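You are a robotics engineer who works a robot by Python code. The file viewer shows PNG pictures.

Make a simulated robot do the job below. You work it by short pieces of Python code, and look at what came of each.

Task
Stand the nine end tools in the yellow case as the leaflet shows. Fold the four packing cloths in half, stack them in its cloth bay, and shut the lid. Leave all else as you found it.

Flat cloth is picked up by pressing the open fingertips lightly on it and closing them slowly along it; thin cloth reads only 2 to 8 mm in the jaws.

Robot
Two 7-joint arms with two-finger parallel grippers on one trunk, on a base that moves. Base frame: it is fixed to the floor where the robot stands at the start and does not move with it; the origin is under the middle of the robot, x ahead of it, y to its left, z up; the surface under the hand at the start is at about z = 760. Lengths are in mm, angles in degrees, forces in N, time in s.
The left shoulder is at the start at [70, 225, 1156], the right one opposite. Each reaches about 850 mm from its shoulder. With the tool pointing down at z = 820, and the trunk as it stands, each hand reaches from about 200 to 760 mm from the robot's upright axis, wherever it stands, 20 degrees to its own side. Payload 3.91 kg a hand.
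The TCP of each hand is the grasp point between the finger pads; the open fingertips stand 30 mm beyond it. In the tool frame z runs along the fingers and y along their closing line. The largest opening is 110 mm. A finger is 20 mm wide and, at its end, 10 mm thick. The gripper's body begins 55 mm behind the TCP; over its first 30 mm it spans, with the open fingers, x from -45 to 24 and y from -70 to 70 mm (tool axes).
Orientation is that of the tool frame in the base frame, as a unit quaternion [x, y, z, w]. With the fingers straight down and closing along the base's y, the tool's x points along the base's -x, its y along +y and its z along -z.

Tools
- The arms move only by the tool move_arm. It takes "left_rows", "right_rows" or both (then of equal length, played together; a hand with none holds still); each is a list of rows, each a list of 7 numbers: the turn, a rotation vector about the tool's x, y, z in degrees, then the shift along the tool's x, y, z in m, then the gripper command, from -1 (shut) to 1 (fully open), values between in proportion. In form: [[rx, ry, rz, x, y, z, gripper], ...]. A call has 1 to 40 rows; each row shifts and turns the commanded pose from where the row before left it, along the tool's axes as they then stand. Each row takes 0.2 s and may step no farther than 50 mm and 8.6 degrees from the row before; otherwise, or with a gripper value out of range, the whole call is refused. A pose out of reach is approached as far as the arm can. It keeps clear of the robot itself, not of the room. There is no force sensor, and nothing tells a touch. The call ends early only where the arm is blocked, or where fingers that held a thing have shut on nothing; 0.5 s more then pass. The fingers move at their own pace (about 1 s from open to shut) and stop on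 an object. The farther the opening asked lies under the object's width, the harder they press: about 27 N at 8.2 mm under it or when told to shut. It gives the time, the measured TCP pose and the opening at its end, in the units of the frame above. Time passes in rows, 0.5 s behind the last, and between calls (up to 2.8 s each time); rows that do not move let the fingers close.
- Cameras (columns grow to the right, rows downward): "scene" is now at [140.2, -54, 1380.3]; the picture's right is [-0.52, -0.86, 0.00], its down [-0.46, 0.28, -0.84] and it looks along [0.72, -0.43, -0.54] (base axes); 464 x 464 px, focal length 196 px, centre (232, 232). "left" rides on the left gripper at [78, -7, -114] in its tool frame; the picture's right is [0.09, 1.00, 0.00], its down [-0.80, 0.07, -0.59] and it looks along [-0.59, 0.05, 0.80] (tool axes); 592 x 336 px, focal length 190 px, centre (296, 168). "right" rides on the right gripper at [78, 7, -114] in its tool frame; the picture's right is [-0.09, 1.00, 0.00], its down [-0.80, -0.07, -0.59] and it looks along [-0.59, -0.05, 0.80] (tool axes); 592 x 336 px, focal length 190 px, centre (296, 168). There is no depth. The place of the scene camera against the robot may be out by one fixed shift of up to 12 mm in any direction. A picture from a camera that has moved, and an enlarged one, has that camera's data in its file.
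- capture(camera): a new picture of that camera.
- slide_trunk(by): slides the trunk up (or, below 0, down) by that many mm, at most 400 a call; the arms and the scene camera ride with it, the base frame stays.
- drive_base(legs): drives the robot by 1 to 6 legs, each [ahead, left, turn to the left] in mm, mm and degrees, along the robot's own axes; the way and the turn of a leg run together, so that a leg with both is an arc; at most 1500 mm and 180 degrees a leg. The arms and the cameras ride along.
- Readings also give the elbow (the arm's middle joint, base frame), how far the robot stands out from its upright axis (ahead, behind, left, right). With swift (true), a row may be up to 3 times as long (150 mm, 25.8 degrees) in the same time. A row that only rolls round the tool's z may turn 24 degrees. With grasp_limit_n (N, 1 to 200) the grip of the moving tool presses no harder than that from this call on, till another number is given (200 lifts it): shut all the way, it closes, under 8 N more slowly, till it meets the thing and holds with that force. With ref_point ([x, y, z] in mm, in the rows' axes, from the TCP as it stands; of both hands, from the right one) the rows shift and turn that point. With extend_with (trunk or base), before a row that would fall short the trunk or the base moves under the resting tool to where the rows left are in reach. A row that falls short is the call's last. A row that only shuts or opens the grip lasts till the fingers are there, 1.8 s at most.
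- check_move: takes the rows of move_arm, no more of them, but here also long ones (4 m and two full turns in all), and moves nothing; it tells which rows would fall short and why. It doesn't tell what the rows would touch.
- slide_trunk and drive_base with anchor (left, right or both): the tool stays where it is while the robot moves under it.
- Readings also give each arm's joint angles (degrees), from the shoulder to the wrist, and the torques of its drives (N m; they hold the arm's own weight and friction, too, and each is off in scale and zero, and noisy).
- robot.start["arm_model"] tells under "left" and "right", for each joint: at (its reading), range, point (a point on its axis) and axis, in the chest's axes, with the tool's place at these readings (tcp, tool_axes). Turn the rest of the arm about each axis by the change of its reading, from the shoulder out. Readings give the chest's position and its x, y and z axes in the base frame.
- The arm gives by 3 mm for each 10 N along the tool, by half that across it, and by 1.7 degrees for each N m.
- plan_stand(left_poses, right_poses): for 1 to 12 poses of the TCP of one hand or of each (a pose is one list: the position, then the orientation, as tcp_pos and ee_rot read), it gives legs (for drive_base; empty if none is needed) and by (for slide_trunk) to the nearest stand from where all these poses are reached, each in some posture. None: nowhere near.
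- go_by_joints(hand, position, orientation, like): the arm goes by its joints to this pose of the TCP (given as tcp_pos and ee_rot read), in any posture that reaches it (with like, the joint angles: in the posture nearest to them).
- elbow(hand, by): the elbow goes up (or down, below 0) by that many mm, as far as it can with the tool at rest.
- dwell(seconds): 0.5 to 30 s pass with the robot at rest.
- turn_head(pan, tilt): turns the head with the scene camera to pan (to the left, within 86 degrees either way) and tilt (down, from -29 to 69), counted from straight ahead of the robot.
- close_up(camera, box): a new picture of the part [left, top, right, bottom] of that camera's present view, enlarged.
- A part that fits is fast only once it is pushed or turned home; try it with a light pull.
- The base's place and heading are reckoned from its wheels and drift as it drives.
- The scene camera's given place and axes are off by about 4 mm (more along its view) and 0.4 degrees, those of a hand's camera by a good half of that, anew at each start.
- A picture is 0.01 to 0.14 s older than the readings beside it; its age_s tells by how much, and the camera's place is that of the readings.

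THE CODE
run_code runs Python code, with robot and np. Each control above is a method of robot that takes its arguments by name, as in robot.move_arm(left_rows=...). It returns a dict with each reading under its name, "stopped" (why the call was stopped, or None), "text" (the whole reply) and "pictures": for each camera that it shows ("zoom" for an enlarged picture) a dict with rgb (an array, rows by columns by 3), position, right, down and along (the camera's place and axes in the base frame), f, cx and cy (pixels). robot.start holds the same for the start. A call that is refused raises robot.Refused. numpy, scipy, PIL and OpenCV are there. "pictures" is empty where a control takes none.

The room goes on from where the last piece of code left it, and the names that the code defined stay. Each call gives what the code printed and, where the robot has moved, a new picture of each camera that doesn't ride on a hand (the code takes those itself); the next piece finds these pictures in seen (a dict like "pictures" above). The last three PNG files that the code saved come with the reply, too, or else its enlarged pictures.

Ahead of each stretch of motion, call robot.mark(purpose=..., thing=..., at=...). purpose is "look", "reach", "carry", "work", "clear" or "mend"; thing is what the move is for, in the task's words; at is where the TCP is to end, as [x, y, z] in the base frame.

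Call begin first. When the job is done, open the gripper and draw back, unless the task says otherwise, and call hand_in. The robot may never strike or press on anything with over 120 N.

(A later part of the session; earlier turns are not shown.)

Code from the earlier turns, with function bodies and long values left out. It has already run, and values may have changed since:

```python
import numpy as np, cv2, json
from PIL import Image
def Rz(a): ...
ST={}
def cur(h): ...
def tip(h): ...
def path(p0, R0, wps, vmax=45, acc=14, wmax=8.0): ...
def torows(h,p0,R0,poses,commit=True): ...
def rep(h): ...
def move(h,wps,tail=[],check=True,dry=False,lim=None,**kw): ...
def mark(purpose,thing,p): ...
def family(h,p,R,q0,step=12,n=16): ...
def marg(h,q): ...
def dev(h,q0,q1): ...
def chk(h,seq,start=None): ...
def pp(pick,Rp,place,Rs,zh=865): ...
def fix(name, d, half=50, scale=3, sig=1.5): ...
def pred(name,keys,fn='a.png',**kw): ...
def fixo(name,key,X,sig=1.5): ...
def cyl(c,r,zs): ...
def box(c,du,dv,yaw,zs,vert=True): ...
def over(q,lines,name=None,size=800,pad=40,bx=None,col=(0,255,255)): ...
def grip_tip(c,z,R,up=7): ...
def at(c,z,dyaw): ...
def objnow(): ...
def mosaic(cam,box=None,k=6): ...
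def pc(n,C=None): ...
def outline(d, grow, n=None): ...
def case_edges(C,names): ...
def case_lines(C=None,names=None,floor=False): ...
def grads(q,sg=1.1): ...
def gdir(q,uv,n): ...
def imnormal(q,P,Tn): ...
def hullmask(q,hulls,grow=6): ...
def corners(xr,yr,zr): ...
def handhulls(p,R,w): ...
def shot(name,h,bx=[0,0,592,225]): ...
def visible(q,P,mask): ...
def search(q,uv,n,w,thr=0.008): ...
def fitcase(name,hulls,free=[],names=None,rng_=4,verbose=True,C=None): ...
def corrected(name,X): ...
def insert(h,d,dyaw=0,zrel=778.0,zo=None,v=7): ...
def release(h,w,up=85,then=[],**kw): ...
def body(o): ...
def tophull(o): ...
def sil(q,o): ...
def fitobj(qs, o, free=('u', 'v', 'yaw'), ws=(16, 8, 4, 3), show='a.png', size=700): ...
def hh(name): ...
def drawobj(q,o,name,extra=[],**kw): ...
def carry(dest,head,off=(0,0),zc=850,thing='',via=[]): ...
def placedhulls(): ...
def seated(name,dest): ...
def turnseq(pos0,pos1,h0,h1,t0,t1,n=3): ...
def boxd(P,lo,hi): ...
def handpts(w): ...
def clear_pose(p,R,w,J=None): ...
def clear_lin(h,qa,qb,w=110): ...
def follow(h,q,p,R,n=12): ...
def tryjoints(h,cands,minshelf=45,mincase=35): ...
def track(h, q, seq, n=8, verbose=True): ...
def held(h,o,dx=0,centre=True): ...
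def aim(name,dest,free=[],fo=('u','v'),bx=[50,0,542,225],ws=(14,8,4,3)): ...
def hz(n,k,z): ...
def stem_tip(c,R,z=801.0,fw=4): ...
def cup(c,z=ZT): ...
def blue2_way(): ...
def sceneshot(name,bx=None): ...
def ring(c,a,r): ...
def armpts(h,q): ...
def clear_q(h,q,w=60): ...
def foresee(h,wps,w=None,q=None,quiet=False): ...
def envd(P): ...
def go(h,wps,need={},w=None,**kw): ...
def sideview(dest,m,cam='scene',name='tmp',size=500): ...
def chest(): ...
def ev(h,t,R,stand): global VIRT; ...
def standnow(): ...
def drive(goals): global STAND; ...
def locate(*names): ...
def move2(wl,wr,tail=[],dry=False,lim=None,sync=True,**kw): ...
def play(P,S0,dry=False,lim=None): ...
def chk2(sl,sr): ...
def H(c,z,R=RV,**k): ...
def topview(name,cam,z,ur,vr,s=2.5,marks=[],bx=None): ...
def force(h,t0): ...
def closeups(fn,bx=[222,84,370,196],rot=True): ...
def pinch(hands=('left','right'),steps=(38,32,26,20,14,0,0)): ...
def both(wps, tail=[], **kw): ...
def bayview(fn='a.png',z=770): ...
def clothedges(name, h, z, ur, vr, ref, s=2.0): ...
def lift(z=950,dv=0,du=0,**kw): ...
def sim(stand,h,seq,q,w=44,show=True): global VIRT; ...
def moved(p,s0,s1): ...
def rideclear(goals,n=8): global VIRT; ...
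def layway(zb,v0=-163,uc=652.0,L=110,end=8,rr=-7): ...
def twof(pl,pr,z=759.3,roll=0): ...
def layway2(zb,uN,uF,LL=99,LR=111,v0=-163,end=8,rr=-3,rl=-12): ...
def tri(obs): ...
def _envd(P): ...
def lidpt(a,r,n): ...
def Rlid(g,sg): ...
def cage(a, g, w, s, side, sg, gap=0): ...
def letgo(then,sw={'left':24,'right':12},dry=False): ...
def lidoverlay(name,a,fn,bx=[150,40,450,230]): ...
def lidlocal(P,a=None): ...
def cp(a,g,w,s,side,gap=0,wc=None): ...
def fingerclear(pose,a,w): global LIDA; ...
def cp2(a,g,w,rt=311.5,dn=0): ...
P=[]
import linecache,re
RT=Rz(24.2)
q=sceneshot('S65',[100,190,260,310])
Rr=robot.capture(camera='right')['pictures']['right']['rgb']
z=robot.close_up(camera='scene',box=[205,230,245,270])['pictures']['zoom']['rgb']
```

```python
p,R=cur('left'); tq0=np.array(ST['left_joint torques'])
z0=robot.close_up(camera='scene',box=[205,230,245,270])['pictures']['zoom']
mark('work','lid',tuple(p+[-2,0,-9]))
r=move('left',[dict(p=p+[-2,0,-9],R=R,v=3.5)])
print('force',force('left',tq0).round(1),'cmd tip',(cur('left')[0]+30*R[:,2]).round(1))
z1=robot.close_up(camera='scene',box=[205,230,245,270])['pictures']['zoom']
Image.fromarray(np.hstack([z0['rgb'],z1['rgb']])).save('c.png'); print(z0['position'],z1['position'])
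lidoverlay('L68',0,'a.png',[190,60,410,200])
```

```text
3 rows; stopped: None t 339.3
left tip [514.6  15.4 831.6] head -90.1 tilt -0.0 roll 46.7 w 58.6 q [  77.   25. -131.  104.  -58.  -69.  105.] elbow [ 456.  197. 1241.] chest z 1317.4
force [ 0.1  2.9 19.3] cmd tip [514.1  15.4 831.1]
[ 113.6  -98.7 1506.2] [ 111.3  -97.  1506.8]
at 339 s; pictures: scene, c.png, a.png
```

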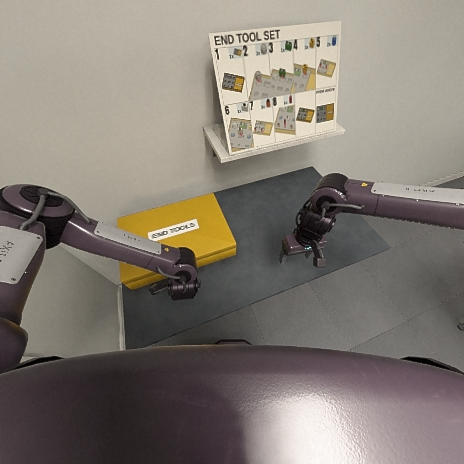

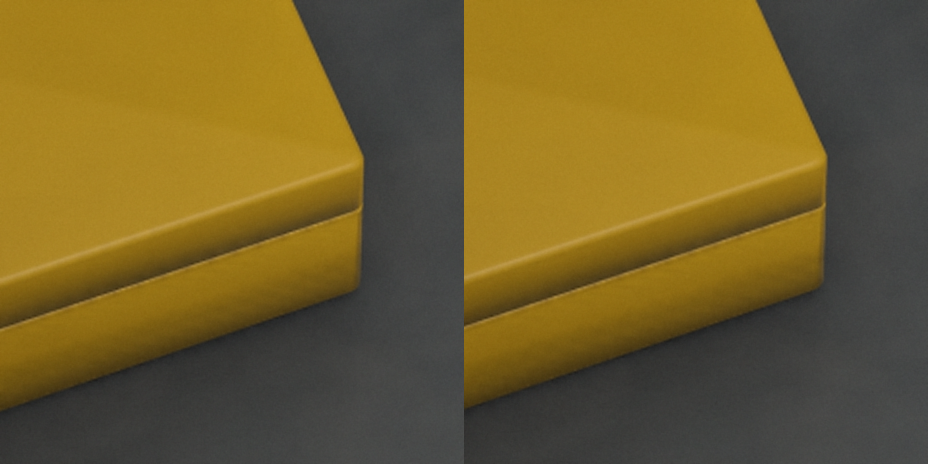

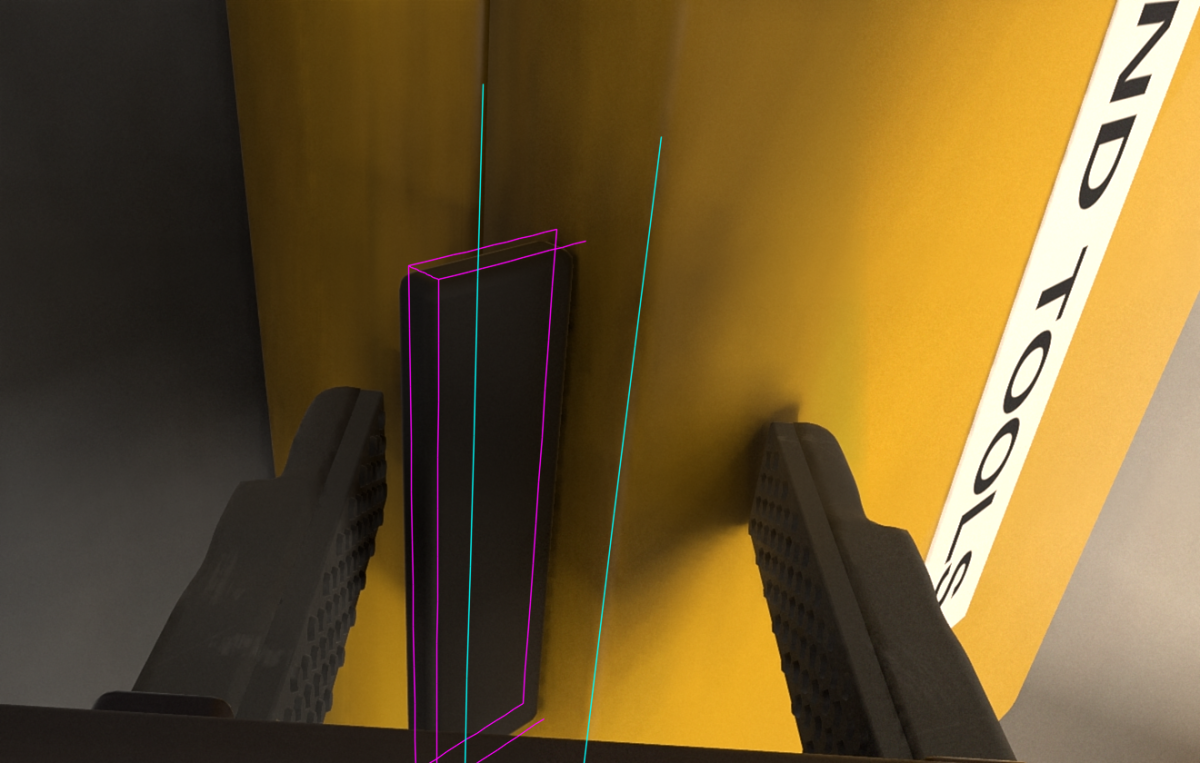

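```python
p,R=cur('left'); d=R[:,2]
mark('clear','lid',tuple(p-70*d+[-45,30,75]))
S0={'left':(p,R)}
P=[(p,R,85)]+path(p,R,[dict(p=p-55*d,R=R,v=16,r=20),dict(p=p-70*d+[-45,30,75],R=Rlid(55,1),w=100)],vmax=30,acc=8)
r=play({'left':P},S0)
q=sceneshot('S66',[100,180,260,310]); Image.fromarray(q['rgb']).save('a.png')
z2=robot.close_up(camera='scene',box=[205,230,245,270])['pictures']['zoom']
Image.fromarray(np.hstack([z0['rgb'],z1['rgb'],z2['rgb']])).save('c.png')
L=robot.capture(camera='left')['pictures']['left']['rgb']; Rr=robot.capture(camera='right')['pictures']['right']['rgb']
Image.fromarray(np.vstack([L,Rr])).save('b.png'); rep('right')
```

```text
11 rows; stopped: None t 342.6
left tip [415.4  45.9 947.3] head -90.3 tilt -0.0 roll 33.5 w 99.6 q [-14.  32. -20. 139. -62. -94.  27.] elbow [ 178.  348. 1063.] chest z 1317.0
right tip [ 346.3 -345.9  904.5] head -10.3 tilt 0.0 roll 0.0 w 79.9 q [  86.   48. -108.  106.  -70.   -8.  136.] elbow [ 129. -506. 1298.] chest z 1317.0
at 343 s; pictures: scene, a.png, c.png, b.png
```

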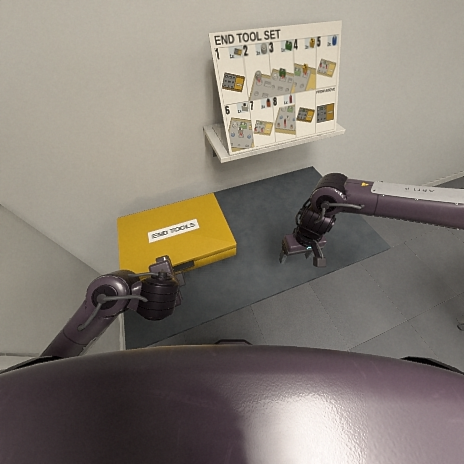

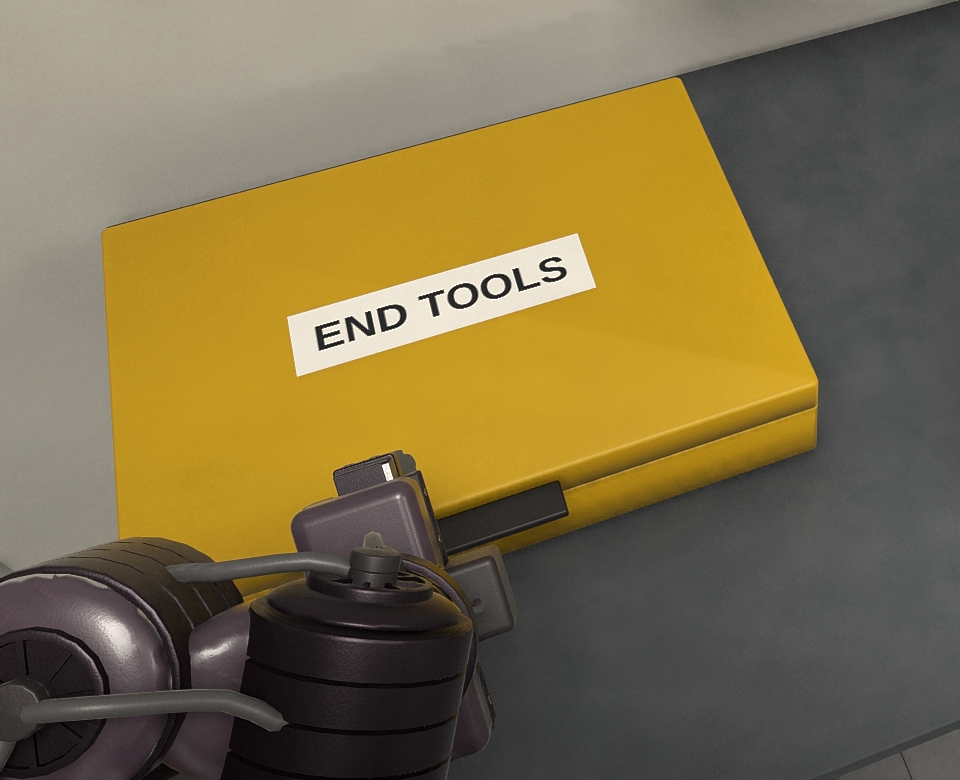

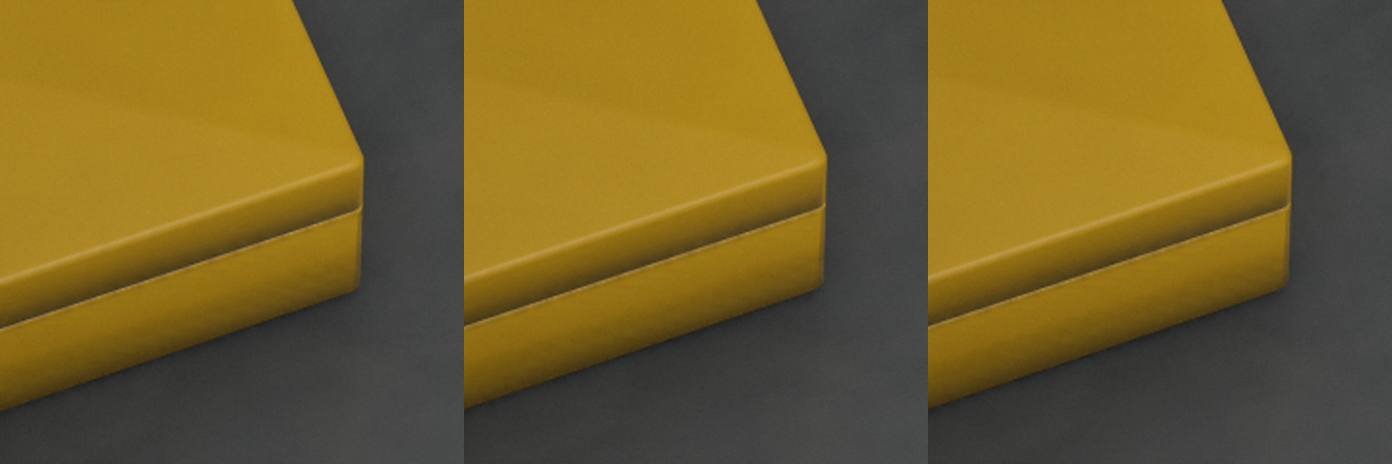

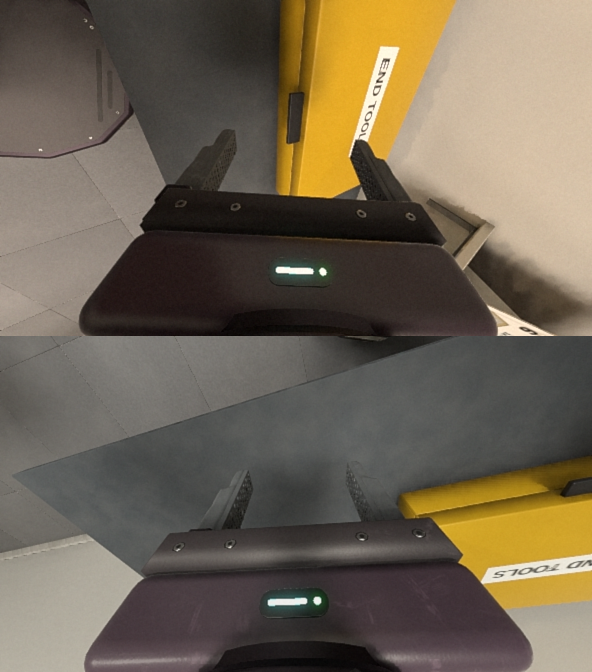

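Request:
hand_in()

```text
Handed in.
```

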